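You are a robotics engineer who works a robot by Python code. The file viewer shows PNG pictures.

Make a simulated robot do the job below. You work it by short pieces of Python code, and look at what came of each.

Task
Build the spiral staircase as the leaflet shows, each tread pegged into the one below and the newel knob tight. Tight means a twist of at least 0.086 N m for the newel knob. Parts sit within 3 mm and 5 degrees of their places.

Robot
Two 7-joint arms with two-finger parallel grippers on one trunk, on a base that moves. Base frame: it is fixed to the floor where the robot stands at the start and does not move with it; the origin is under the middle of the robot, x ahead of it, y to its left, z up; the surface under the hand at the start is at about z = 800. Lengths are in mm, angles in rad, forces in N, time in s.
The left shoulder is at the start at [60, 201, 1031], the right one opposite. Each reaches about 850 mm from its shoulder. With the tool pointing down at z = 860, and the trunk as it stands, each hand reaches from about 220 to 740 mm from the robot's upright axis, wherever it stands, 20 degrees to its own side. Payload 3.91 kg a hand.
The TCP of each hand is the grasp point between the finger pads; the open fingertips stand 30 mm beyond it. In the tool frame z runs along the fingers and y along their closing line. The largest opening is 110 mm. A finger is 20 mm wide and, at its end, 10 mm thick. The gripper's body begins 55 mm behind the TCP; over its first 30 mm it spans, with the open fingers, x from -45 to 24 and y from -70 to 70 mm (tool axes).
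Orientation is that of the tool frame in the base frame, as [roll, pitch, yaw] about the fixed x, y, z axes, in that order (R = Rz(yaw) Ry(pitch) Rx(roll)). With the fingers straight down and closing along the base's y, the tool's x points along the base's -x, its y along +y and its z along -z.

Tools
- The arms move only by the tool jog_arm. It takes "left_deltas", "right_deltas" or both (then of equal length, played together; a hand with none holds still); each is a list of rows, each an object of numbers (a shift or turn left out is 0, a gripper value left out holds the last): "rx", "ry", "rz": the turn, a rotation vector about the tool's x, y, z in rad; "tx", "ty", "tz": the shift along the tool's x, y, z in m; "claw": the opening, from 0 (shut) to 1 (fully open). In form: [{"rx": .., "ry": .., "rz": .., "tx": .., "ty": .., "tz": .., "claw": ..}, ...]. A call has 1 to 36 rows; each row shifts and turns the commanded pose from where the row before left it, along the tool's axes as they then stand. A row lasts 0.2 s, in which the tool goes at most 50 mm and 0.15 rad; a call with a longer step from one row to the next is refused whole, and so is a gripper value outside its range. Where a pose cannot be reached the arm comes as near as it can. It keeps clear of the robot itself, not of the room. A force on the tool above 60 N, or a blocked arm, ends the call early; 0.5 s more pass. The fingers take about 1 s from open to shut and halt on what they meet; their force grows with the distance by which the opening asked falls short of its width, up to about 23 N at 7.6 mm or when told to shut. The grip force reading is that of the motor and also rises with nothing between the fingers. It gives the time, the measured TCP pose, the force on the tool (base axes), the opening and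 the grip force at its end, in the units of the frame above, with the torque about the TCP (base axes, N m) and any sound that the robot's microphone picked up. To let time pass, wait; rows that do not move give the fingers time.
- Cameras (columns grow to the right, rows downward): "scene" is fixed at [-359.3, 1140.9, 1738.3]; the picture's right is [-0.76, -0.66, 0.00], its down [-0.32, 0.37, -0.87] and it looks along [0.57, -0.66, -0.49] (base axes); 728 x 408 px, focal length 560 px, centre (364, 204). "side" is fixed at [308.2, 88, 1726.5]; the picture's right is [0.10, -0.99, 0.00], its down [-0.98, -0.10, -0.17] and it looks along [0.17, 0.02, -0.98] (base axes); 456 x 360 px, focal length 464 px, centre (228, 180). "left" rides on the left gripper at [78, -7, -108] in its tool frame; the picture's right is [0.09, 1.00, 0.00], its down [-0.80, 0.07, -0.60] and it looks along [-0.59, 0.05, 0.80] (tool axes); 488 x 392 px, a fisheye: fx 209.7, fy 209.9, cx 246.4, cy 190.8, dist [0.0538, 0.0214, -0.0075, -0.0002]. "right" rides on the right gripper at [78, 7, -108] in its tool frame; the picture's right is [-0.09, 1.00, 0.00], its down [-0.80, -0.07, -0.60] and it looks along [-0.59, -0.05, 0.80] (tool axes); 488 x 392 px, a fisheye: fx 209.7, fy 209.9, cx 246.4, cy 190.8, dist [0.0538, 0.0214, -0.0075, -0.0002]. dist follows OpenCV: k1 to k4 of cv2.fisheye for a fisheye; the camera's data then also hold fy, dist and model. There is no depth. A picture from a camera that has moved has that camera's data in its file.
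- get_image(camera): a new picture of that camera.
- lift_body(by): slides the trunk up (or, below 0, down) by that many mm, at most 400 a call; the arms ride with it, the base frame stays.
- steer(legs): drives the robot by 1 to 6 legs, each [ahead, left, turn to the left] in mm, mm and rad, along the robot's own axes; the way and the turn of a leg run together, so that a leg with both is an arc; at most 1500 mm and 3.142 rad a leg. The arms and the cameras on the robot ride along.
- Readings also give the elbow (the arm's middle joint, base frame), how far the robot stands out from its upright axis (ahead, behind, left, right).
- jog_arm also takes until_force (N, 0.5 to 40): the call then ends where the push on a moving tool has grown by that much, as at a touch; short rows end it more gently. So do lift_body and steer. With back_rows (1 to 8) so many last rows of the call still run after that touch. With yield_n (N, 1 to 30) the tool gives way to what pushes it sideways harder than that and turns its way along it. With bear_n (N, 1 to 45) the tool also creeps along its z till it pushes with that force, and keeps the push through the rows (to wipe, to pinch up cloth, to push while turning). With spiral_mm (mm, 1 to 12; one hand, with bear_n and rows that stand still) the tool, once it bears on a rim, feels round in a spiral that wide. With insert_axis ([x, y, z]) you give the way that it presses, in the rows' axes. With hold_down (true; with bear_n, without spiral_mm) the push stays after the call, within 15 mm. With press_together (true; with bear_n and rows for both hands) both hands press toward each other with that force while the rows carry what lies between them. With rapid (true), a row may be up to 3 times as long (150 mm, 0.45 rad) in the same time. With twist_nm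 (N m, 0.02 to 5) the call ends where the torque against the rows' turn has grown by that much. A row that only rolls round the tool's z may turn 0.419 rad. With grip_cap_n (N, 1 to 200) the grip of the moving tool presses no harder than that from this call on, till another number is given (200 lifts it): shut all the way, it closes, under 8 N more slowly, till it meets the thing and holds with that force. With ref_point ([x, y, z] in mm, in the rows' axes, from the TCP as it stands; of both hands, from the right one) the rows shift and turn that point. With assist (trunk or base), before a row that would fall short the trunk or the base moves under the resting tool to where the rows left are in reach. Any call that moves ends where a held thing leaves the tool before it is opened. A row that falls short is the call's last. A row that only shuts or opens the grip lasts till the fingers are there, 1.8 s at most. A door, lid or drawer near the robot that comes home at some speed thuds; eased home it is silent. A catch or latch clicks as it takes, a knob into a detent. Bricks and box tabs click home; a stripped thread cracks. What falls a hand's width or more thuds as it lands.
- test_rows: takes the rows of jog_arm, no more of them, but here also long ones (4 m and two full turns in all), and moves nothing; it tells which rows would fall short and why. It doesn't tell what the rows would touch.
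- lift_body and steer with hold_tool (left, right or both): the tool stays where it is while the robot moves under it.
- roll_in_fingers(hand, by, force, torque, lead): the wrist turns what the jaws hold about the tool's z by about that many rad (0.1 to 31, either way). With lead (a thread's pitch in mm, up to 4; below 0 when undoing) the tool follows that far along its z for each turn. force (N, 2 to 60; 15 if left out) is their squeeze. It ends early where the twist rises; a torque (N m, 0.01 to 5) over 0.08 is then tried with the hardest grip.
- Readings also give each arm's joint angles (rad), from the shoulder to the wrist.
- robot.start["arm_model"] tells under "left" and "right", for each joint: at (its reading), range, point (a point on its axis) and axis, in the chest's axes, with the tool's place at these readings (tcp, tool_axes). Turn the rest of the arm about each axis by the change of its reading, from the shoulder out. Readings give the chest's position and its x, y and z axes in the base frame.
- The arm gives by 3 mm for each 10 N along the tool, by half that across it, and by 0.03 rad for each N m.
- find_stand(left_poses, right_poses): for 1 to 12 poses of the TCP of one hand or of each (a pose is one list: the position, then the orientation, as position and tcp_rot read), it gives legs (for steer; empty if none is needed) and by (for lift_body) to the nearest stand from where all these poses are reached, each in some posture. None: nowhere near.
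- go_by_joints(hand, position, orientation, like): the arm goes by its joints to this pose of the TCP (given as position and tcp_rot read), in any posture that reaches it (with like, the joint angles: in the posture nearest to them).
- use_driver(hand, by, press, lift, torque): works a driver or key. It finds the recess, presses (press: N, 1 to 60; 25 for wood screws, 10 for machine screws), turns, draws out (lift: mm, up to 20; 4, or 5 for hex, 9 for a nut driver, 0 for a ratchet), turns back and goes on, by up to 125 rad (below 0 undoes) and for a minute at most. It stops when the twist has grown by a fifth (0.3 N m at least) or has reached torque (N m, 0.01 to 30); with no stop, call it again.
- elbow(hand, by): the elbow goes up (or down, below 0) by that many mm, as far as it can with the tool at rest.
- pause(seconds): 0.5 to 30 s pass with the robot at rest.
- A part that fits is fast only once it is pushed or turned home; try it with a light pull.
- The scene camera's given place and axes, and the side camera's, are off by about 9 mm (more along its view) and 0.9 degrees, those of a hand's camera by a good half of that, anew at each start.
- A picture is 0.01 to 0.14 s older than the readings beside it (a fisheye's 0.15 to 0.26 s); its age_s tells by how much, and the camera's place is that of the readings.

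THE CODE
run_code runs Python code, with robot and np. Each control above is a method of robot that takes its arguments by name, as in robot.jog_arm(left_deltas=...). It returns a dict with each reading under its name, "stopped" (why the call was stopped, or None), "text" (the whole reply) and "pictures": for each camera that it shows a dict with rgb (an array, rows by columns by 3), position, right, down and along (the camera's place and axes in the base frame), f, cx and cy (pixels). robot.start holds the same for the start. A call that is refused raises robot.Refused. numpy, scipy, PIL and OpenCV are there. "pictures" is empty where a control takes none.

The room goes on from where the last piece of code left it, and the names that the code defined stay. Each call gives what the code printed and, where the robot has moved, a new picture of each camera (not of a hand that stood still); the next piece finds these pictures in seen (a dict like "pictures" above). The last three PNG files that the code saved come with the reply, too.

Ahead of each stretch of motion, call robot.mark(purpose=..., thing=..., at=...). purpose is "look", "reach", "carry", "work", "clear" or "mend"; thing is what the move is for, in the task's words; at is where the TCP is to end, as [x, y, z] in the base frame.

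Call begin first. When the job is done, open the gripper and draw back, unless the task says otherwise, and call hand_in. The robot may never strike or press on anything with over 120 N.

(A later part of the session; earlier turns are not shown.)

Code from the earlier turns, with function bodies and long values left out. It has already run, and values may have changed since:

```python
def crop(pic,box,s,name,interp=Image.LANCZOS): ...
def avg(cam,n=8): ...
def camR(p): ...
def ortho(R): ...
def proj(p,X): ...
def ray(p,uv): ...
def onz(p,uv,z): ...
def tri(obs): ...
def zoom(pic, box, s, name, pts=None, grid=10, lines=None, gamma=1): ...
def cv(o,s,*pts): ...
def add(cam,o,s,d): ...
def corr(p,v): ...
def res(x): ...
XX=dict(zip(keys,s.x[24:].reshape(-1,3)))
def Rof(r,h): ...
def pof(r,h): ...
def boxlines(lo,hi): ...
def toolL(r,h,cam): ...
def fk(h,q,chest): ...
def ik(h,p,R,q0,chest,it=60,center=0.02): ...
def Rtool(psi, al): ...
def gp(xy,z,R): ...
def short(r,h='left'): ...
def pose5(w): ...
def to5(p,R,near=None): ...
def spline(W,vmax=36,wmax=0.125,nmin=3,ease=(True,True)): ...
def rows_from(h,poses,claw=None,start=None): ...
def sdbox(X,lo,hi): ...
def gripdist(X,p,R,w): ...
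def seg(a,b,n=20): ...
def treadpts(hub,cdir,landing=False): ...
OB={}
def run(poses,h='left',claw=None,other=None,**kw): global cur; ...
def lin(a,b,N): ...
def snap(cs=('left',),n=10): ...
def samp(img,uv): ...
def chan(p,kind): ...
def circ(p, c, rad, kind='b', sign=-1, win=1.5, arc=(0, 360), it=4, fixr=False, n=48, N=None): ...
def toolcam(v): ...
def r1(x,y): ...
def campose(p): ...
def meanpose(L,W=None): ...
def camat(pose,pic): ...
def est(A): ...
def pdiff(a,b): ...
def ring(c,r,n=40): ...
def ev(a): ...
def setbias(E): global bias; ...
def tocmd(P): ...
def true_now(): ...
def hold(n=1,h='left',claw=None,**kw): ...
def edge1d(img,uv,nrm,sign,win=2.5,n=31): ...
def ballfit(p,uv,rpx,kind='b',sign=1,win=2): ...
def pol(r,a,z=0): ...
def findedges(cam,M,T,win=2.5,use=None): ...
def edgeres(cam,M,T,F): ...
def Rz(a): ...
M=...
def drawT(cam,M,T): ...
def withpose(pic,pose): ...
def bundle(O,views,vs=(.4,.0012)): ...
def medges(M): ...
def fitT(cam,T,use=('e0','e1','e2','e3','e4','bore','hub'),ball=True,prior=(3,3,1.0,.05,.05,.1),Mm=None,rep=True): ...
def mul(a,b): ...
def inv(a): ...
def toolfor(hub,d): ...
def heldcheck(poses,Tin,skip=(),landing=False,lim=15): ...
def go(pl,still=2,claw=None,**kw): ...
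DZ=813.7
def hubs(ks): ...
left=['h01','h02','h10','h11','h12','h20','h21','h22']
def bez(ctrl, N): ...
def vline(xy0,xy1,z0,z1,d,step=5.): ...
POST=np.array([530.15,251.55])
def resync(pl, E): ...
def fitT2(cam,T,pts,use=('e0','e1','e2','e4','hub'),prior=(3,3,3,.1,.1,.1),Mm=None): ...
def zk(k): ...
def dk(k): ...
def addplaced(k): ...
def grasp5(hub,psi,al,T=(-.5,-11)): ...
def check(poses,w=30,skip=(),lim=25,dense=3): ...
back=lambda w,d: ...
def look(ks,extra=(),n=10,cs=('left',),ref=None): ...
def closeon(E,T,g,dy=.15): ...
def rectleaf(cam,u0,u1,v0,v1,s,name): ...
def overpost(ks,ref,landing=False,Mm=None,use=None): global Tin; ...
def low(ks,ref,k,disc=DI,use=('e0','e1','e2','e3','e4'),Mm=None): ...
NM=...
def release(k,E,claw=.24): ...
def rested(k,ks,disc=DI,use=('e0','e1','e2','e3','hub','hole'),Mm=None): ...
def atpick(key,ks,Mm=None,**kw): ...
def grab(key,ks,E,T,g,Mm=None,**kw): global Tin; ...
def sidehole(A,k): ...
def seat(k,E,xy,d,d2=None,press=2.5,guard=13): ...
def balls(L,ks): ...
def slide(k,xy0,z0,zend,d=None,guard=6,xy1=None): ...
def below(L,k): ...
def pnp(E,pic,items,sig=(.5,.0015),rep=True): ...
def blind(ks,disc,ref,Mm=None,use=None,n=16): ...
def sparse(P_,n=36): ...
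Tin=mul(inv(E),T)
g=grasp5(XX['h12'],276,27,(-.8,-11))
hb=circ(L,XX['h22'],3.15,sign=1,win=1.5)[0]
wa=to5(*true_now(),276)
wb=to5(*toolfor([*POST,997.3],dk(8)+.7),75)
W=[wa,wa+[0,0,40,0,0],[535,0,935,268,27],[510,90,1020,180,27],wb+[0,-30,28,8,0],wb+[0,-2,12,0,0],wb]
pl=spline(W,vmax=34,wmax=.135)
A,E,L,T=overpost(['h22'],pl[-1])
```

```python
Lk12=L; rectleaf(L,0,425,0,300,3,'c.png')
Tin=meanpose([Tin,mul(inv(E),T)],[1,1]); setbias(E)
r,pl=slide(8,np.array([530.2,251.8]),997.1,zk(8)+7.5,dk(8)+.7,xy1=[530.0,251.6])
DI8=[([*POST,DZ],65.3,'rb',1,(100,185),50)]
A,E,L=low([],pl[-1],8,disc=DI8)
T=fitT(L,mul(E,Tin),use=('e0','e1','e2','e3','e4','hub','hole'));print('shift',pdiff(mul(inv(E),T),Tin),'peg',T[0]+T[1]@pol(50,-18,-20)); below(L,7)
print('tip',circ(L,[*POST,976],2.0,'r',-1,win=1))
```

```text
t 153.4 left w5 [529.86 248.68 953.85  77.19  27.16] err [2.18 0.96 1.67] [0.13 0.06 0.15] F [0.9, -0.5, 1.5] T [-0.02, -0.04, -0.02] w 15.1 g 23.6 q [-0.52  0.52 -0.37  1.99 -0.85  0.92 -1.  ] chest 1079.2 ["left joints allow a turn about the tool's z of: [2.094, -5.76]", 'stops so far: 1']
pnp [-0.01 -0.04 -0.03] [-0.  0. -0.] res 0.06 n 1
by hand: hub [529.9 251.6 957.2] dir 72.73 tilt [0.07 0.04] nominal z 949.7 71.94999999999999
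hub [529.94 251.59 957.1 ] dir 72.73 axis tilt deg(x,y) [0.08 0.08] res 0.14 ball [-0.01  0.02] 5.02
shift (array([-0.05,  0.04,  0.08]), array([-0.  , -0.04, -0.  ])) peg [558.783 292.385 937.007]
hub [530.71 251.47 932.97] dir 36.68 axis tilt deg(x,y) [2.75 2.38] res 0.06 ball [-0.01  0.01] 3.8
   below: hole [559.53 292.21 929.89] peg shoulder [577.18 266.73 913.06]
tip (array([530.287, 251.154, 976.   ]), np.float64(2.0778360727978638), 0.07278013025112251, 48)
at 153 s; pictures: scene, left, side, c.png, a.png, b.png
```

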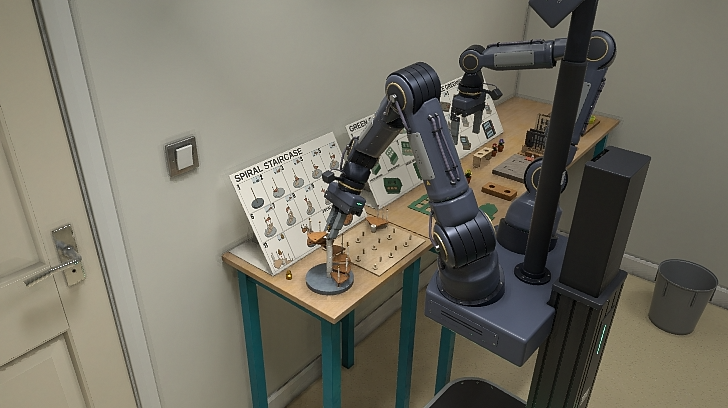

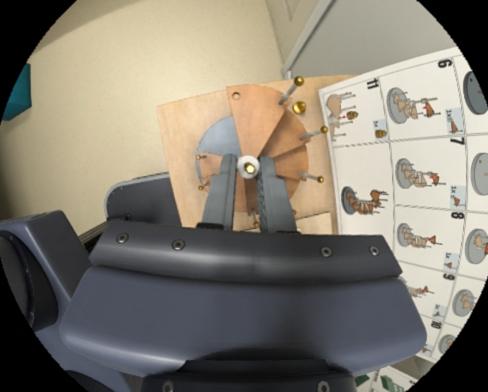

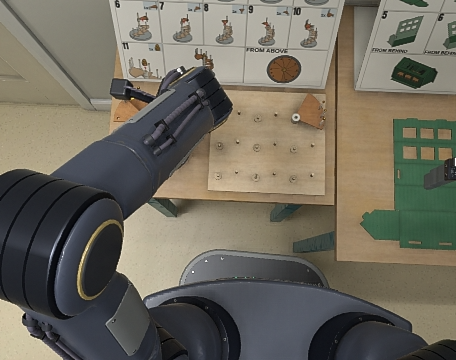

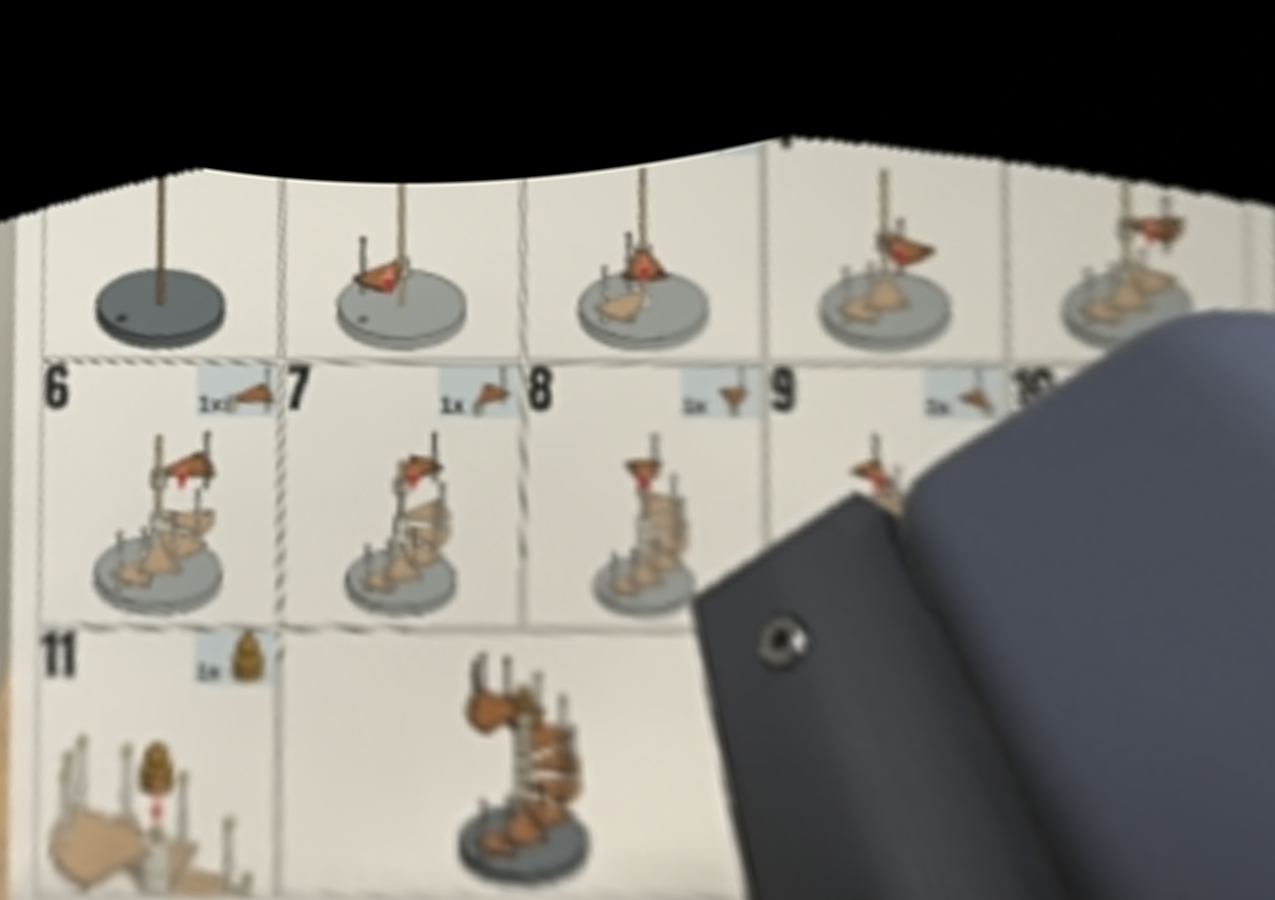

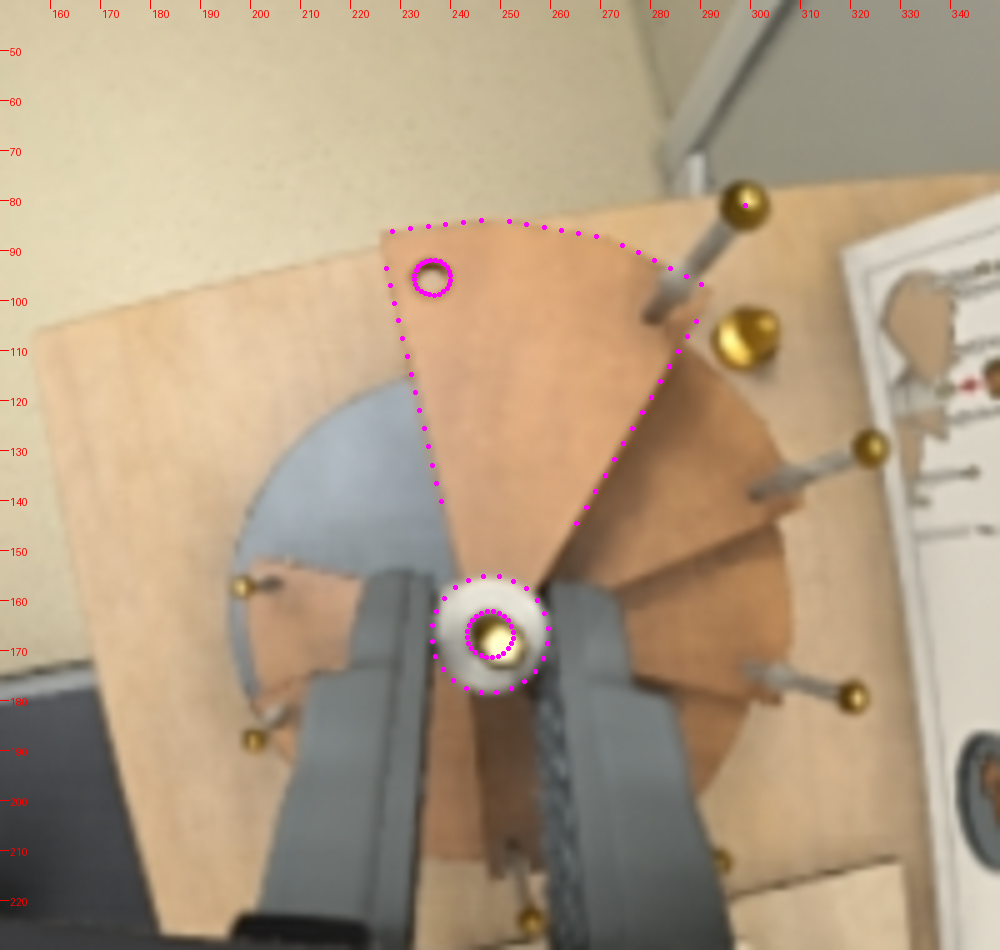

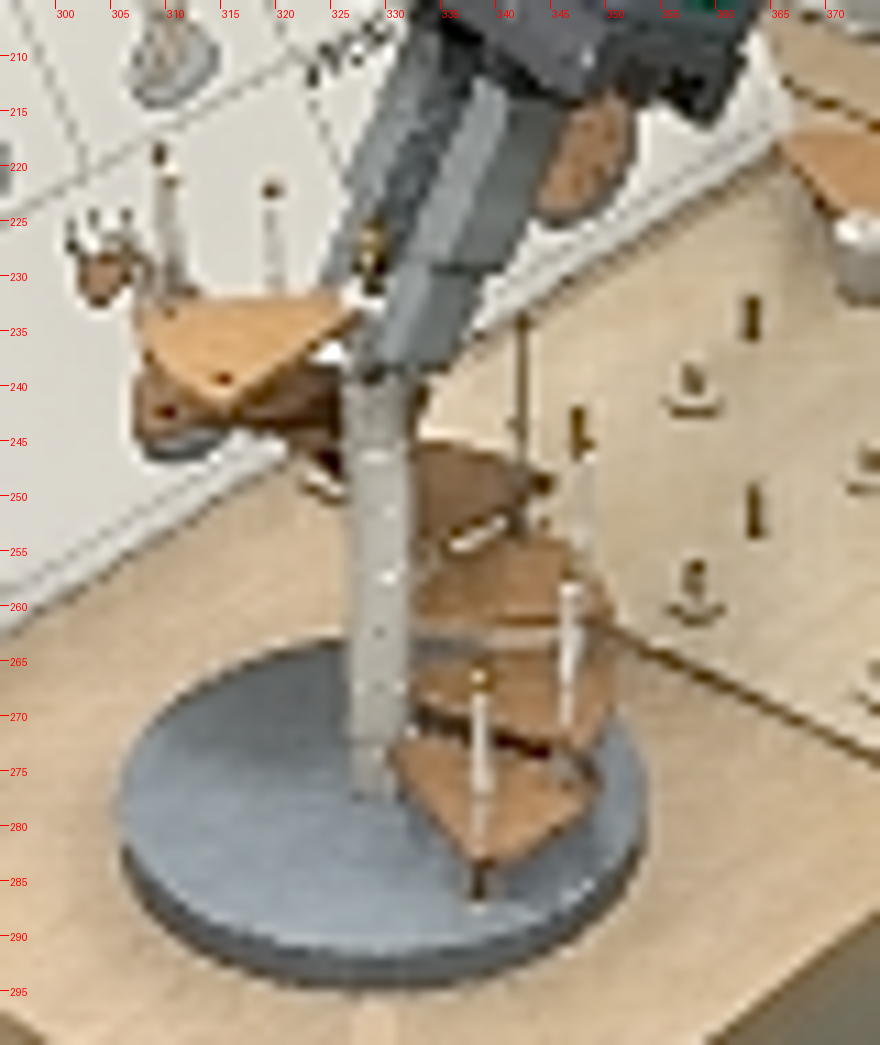

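```python
import inspect
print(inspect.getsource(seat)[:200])
r,pl=seat(8,E,np.array([530.1,251.55]),72.6,71.8)
print(r['stopped'])
A,E,L=low([],None,8,disc=DI8)
T=fitT(L,mul(E,Tin),use=('e0','e1','e2','e3','hub'))
below(L,7)
```

```text
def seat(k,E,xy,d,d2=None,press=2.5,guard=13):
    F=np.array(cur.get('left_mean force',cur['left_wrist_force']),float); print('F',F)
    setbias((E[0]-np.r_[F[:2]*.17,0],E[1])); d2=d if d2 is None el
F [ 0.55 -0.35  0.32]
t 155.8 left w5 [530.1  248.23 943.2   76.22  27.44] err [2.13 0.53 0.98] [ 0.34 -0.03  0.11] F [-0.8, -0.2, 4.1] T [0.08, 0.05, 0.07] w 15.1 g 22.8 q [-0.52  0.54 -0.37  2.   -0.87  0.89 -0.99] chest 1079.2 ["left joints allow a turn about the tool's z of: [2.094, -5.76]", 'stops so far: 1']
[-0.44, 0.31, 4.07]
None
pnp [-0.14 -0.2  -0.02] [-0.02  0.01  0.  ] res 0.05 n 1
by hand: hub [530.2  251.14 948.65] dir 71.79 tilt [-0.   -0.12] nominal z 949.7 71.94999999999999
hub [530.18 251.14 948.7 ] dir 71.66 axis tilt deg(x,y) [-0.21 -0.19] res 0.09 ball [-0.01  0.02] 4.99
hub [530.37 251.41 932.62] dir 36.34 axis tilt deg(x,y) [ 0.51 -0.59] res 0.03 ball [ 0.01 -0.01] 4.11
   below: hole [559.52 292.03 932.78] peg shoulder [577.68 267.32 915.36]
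at 156 s; pictures: scene, left, side, a.png, b.png
```

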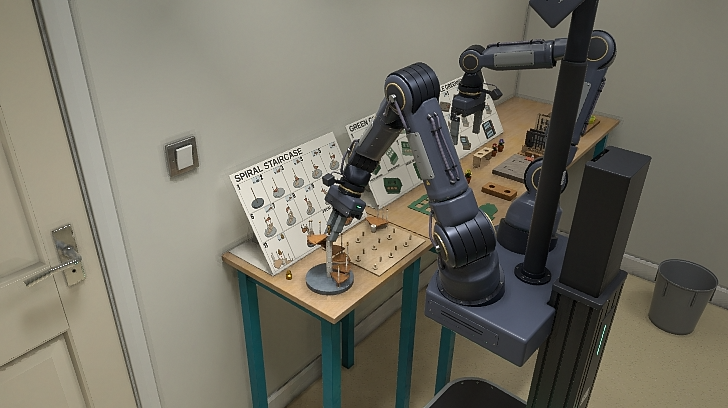

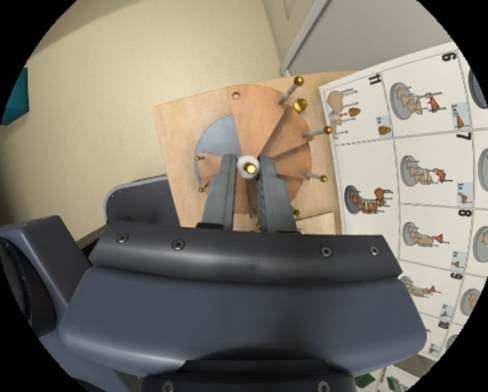

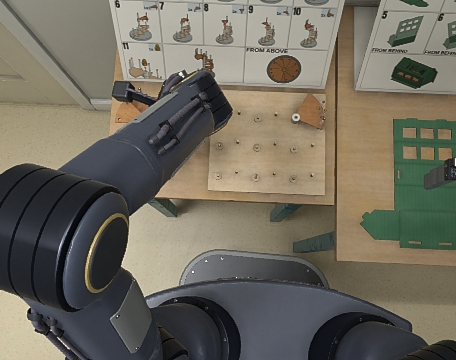

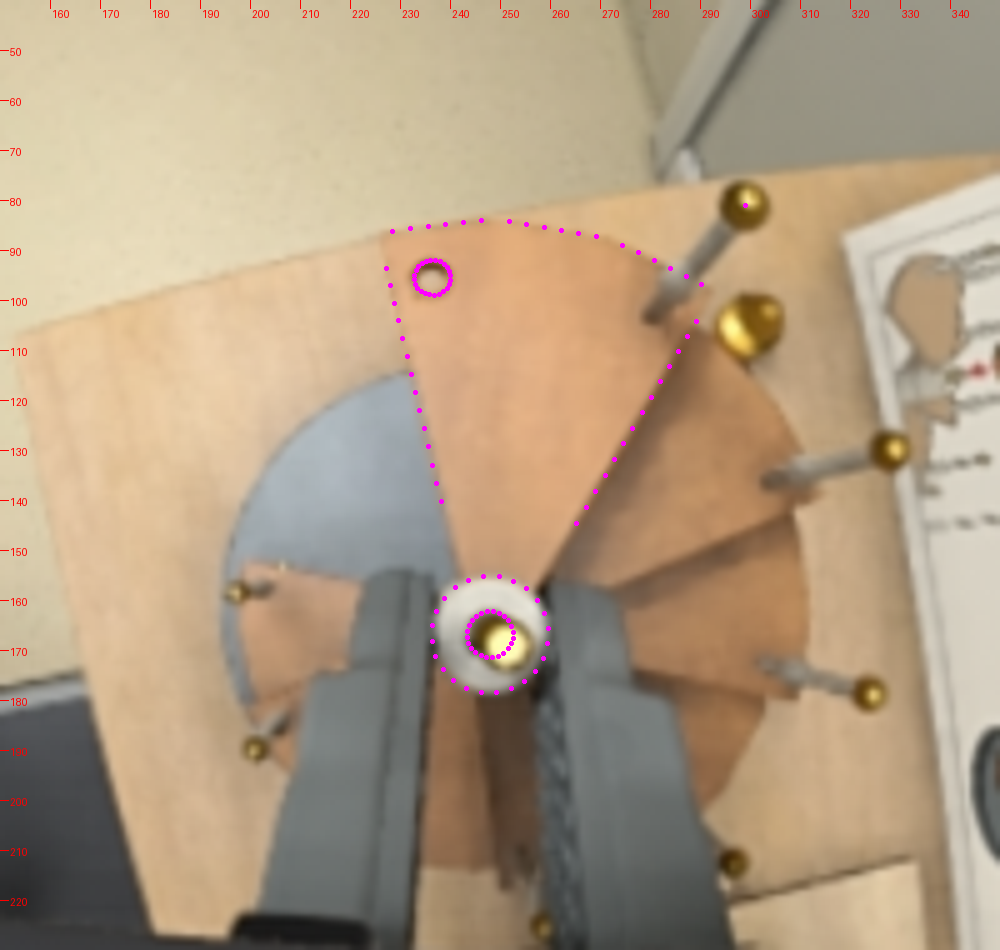

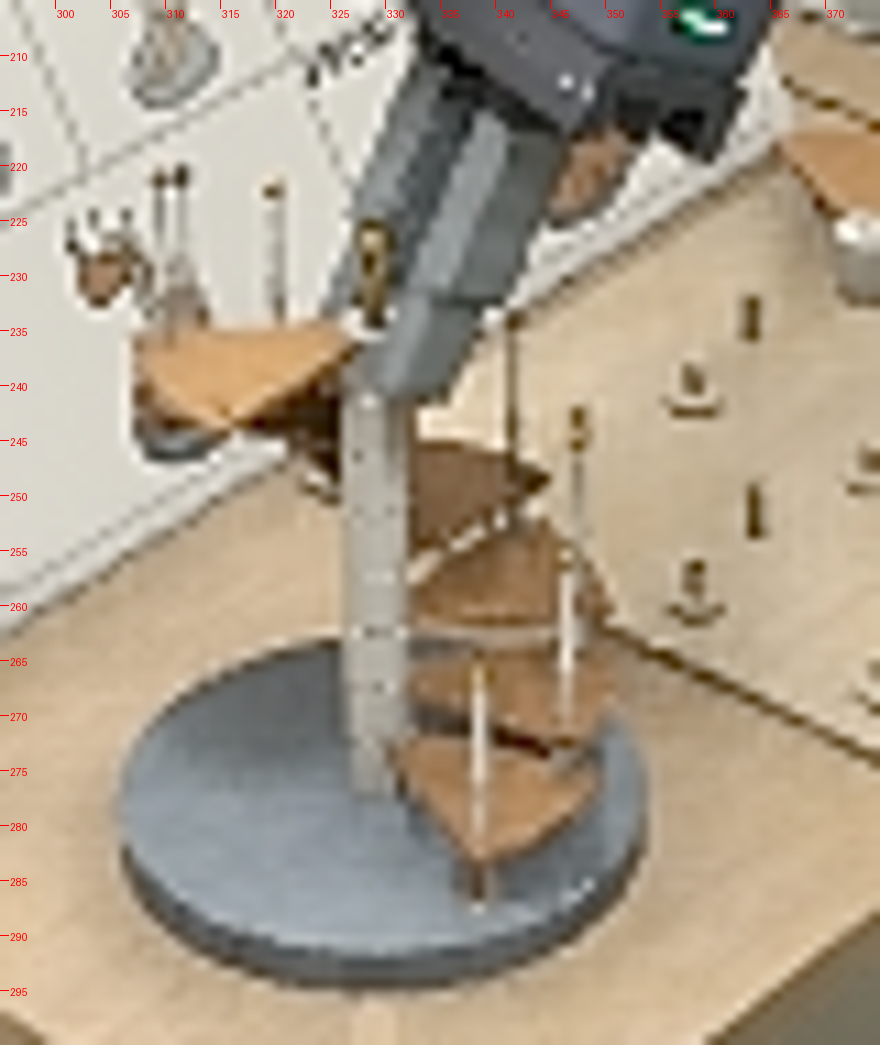

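```python
r=release(8,E)
A,E,L,T8=rested(8,[],disc=DI8)
below(L,7)
```

```text
t 156.8 left w5 [530.11 248.42 942.8   76.17  27.44] err [ 2.2   0.68 -0.26] [ 0.34 -0.03  0.05] F [-0.1, -0.5, -0.9] T [-0.02, -0.01, 0.02] w 26.2 g 0.0 q [-0.52  0.54 -0.37  2.   -0.87  0.89 -0.99] chest 1079.1 ["left joints allow a turn about the tool's z of: [2.094, -5.76]", 'stops so far: 1']
pnp [-0.42 -0.23 -0.  ] [-0.02  0.02  0.  ] res 0.06 n 1
hub [530.88 251.8  949.94] dir 72.66 axis tilt deg(x,y) [0.73 3.31] res 0.13 ball [0.01 0.02] 4.93
 hole [530.28 301.71 947.06] nominal [530.19 301.55 949.7 ] peg shoulder [559.56 291.53 930.24] nominal [559.57 291.98 932.7 ]
hub [531.11 251.22 932.81] dir 36.49 axis tilt deg(x,y) [2.74 1.15] res 0.06 ball [-0.01  0.  ] 3.99
   below: hole [560.11 291.89 930.61] peg shoulder [577.66 266.7  913.25]
at 157 s; pictures: scene, left, side, d.png
```

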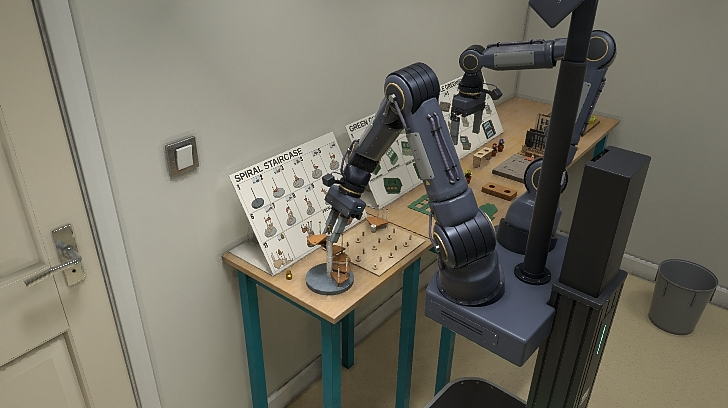

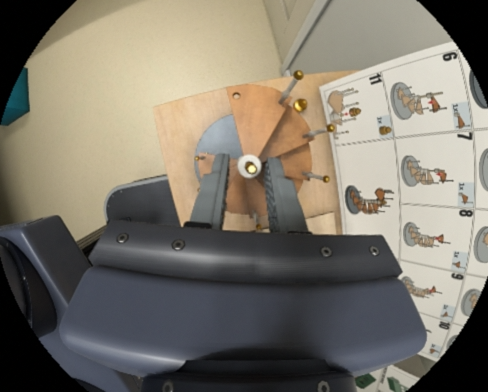

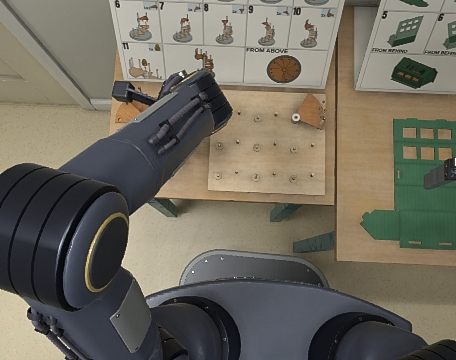

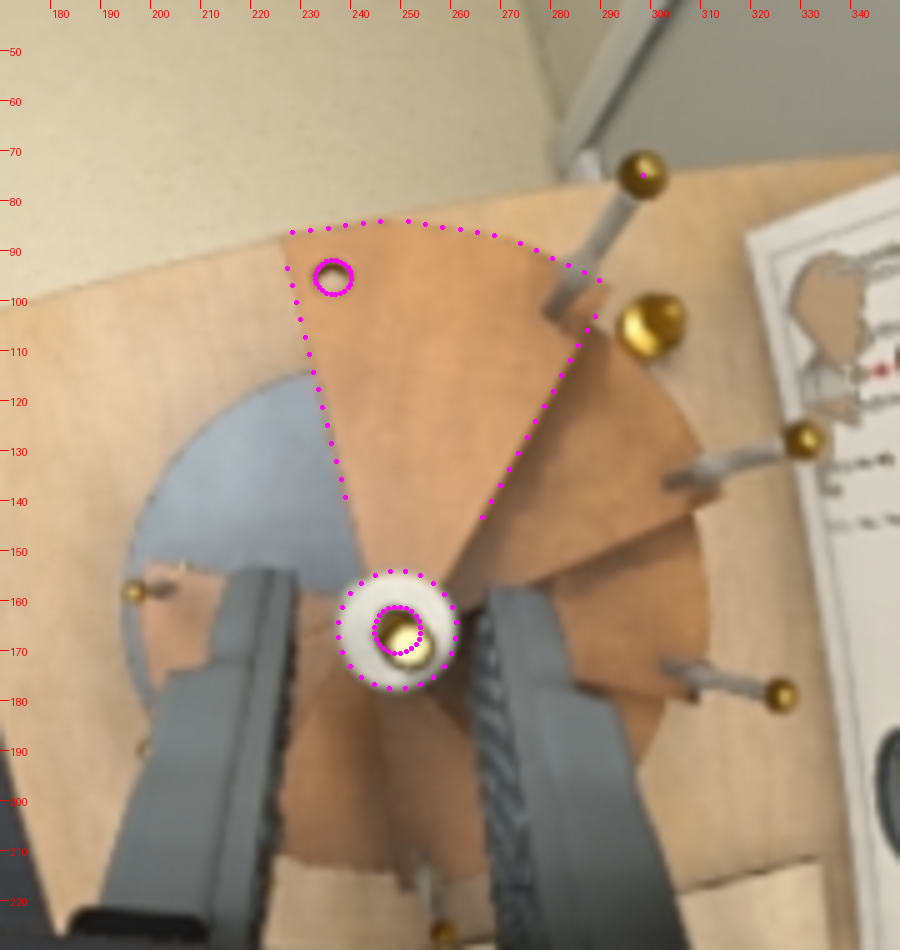

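```python
Lk13=L; L8rest=L
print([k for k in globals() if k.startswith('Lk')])
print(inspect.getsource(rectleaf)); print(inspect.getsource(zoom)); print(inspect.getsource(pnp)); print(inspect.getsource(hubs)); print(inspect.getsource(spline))
zoom(A['side'],(280,80,340,140),14,'a.png',grid=5)
zoom(A['side'],(105,0,345,95),4,'b.png')
zoom(L,(310,60,488,300),4,'c.png')
print(left, OB.keys(), XX['h22'])
```

```text
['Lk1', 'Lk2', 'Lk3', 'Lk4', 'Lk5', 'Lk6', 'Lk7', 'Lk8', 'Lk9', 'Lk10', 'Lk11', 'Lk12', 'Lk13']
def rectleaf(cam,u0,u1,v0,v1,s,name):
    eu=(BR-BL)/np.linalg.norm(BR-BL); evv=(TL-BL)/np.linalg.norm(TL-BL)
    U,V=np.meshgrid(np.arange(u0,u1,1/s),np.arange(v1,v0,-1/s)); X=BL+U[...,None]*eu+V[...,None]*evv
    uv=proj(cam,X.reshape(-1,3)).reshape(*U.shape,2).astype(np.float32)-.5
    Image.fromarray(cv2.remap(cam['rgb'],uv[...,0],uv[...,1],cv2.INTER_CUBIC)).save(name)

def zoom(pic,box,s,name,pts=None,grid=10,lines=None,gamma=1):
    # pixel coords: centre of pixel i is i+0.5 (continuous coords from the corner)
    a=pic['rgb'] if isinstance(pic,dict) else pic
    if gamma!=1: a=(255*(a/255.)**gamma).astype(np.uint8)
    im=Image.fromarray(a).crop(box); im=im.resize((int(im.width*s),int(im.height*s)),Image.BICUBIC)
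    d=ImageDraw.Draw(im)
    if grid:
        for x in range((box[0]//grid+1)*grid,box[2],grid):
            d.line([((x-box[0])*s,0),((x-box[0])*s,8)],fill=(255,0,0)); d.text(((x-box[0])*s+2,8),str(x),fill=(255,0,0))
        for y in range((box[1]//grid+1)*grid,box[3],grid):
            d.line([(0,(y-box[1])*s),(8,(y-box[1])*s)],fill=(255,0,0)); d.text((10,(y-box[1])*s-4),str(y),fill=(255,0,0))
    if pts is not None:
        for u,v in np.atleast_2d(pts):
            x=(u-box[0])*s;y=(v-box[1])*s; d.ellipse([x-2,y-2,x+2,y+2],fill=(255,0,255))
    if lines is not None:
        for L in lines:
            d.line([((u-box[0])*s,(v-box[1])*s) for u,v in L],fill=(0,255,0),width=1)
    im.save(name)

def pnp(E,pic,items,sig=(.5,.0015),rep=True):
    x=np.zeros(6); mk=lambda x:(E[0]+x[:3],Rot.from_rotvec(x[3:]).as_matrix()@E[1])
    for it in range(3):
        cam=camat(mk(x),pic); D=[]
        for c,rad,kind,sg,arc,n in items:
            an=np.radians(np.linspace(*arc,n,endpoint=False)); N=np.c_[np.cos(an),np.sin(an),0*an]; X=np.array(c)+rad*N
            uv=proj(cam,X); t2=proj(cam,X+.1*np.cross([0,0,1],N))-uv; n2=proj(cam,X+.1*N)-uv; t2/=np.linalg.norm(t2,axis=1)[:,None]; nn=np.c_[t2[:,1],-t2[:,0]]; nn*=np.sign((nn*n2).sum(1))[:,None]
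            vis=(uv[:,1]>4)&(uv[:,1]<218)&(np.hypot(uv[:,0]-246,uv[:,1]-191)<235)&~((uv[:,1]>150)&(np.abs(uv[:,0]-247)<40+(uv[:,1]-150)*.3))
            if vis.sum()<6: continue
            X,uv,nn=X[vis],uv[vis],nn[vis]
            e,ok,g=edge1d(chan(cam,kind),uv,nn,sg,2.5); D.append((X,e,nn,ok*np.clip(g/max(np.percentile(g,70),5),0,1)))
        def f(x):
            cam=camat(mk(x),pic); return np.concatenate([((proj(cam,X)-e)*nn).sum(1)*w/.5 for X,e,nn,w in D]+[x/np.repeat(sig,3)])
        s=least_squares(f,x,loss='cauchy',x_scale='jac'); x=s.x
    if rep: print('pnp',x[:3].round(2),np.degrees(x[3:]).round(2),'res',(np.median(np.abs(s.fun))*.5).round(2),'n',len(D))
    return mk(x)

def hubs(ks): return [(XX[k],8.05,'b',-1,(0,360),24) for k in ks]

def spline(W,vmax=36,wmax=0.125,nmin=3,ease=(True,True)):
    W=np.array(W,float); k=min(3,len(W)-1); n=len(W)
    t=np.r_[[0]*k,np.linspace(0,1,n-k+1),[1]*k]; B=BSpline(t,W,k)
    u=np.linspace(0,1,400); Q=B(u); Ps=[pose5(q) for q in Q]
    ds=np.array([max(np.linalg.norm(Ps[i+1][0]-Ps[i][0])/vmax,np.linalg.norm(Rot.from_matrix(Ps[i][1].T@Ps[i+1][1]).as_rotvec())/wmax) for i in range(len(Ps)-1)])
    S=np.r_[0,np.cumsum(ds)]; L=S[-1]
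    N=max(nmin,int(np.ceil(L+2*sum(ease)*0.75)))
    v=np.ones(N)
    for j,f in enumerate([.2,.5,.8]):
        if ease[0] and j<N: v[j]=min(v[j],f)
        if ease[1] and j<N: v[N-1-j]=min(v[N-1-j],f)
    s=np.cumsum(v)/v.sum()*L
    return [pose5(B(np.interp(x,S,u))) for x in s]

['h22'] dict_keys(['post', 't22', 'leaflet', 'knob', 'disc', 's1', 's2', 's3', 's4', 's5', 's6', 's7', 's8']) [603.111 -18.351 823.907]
at 157 s; pictures: a.png, b.png, c.png
```

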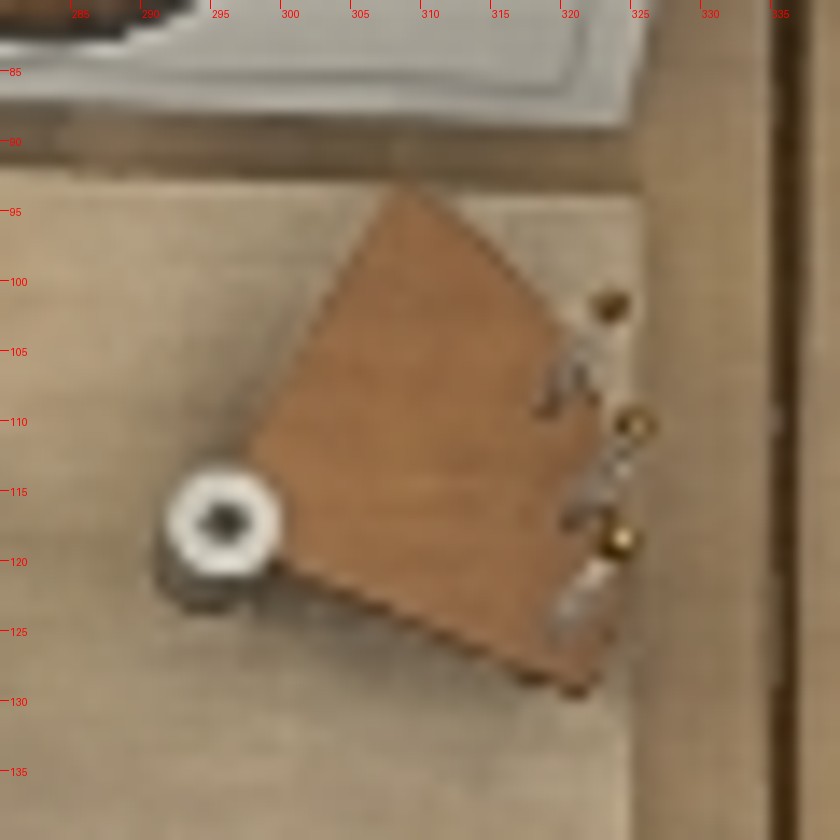

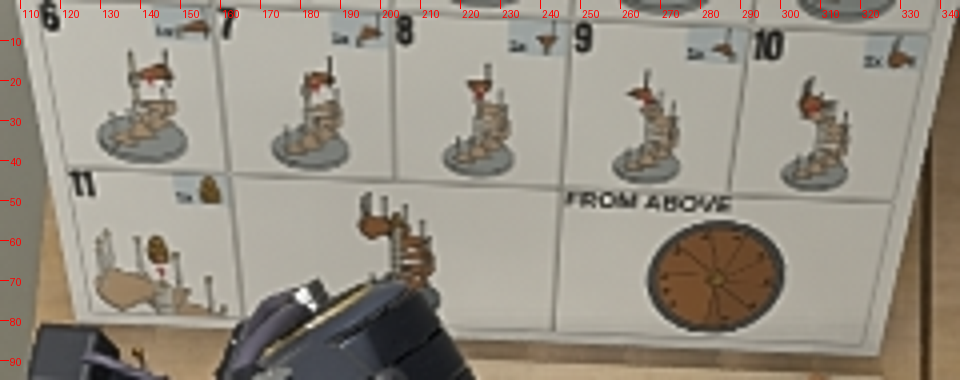

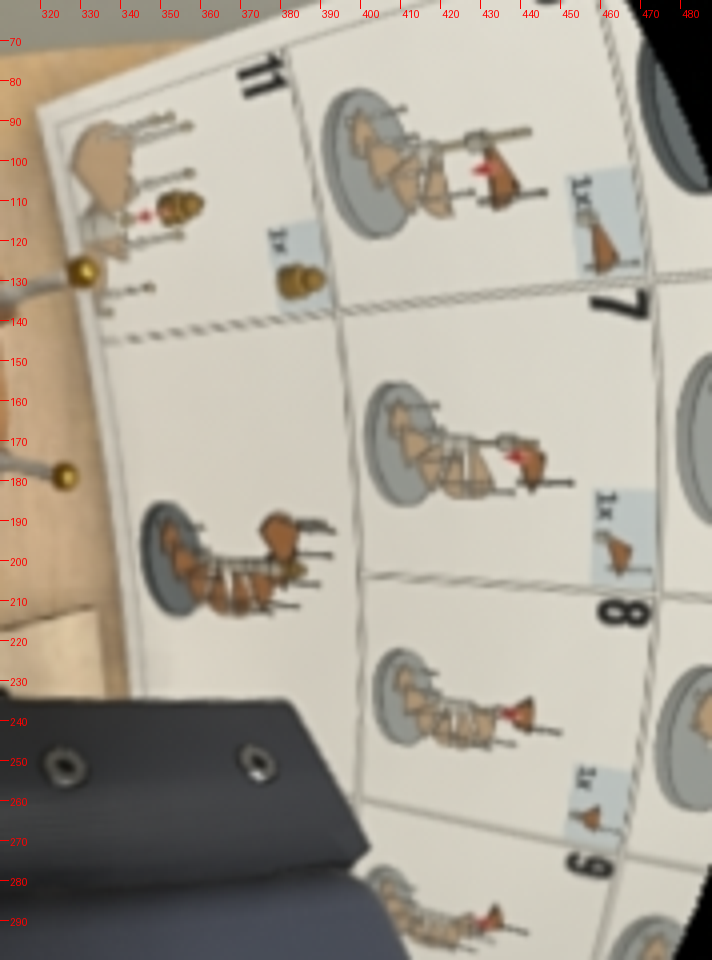

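```python
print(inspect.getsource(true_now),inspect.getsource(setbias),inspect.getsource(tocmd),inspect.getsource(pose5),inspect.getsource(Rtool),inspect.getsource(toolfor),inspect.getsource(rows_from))
setbias(E)
w0=to5(*E,near=76); print(w0)
g9=grasp5(XX['h22'],272.75+23,27,T=(-2.3,-11)); print(g9)
zt=pose5(g9)[1][:,2]; z0=E[1][:,2]
W=[w0, w0+np.r_[-z0*25+[0,0,20],0,0], np.r_[w0[:3]+[-4,-22,95],84,24], np.r_[535,150,1050,140,14], np.r_[570,50,985,235,16], np.r_[g9[:3]-zt*45+[0,0,45],g9[3]-3,26], np.r_[g9[:3]-zt*25+[0,0,5],g9[3:]], g9]
pl=spline(W); print(len(pl)); 
for p in pl: print(to5(*p).round(1))
print(check([E]+pl,w=26,lim=20))
print(robot.test_rows(left_deltas=rows_from('left',tocmd(pl),None))['text'])
```

```text
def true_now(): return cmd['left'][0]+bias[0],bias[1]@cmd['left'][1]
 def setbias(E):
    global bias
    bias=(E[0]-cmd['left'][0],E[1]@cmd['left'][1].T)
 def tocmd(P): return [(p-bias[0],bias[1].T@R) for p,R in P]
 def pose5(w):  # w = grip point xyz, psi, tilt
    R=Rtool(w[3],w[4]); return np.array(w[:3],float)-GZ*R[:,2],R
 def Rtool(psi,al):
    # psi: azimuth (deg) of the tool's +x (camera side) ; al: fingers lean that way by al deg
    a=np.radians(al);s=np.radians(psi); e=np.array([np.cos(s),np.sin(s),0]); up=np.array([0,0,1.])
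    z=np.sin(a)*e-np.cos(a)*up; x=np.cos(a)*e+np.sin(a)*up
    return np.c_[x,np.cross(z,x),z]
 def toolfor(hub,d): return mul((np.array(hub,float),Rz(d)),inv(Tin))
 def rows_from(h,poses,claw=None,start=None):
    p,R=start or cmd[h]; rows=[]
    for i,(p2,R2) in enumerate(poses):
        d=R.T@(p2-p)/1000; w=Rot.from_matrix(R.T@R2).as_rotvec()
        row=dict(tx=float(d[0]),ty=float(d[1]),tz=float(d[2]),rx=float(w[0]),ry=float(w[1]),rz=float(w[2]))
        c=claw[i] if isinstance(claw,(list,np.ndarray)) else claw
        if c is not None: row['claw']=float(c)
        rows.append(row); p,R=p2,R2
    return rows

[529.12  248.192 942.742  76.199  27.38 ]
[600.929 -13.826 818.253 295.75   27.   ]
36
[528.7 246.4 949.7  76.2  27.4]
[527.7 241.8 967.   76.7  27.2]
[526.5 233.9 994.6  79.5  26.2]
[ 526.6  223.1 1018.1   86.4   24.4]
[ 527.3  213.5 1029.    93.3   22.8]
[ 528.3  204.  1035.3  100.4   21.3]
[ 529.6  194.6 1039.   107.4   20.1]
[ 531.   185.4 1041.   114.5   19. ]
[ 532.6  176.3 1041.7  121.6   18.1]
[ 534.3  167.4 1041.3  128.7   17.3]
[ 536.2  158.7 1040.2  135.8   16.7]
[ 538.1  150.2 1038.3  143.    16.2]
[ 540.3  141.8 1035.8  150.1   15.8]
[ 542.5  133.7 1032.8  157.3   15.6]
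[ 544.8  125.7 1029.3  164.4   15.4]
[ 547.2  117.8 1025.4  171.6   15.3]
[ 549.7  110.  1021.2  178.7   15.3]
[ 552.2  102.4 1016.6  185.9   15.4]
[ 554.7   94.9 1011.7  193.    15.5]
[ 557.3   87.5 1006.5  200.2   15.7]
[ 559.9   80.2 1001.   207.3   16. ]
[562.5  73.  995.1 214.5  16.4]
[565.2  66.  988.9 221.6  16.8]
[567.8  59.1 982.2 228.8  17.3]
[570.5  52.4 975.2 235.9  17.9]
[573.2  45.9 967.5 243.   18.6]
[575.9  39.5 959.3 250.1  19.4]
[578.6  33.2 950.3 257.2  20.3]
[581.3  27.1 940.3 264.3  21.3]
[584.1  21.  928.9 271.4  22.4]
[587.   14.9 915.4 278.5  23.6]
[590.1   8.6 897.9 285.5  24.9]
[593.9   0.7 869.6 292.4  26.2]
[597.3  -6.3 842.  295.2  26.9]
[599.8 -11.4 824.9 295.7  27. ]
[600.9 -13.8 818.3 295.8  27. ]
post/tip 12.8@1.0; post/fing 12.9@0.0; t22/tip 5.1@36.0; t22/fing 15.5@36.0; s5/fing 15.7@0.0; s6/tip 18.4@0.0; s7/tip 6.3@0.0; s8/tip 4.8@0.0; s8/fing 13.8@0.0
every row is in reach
at 157 s; pictures: scene, side
```

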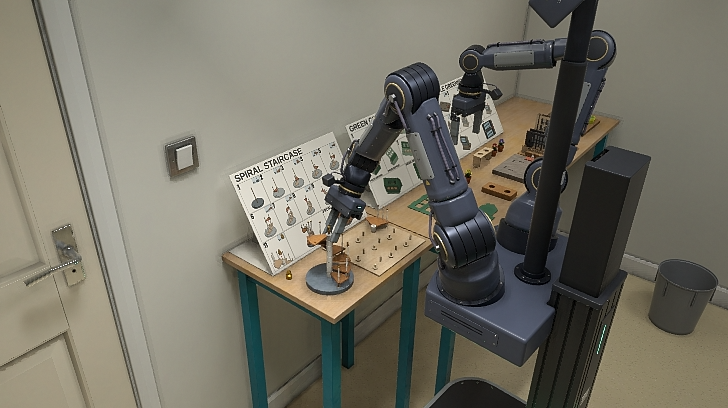

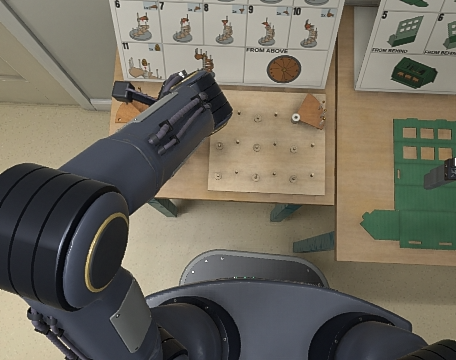

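```python
pl=spline(W,wmax=.136); print(len(pl))
robot.mark(purpose='reach',thing=NM[9],at=pl[-1][0].tolist())
r=go(pl,claw=.24)
A,E,L=look(['h22'],ref=pl[-1],n=14); print(pdiff(E,pl[-1]))
T0=(XX['h22'],Rz(272.75))
zoom(L,(140,50,360,250),5,'a.png',pts=drawT(L,M,T0))
zoom(L,(140,50,360,250),5,'b.png')
```

```text
34
t 164.1 left w5 [601.96 -12.87 818.62 295.53  27.04] err [2.34 1.48 0.05] [ 0.19  0.12 -0.13] F [0.3, 0.1, 0.2] T [0.01, 0.02, -0.03] w 26.2 g 0.1 q [-0.53  1.03 -0.4   1.76  1.14  0.39  1.26] chest 1081.5 ["left joints allow a turn about the tool's z of: [6.283, -1.745]", 'stops so far: 1']
pnp [0. 0. 0.] [0. 0. 0.] res 0.0 n 0
(array([ 0.24,  0.74, -0.19]), array([-0.11,  0.08, -0.12]))
at 164 s; pictures: scene, left, side, a.png, b.png
```

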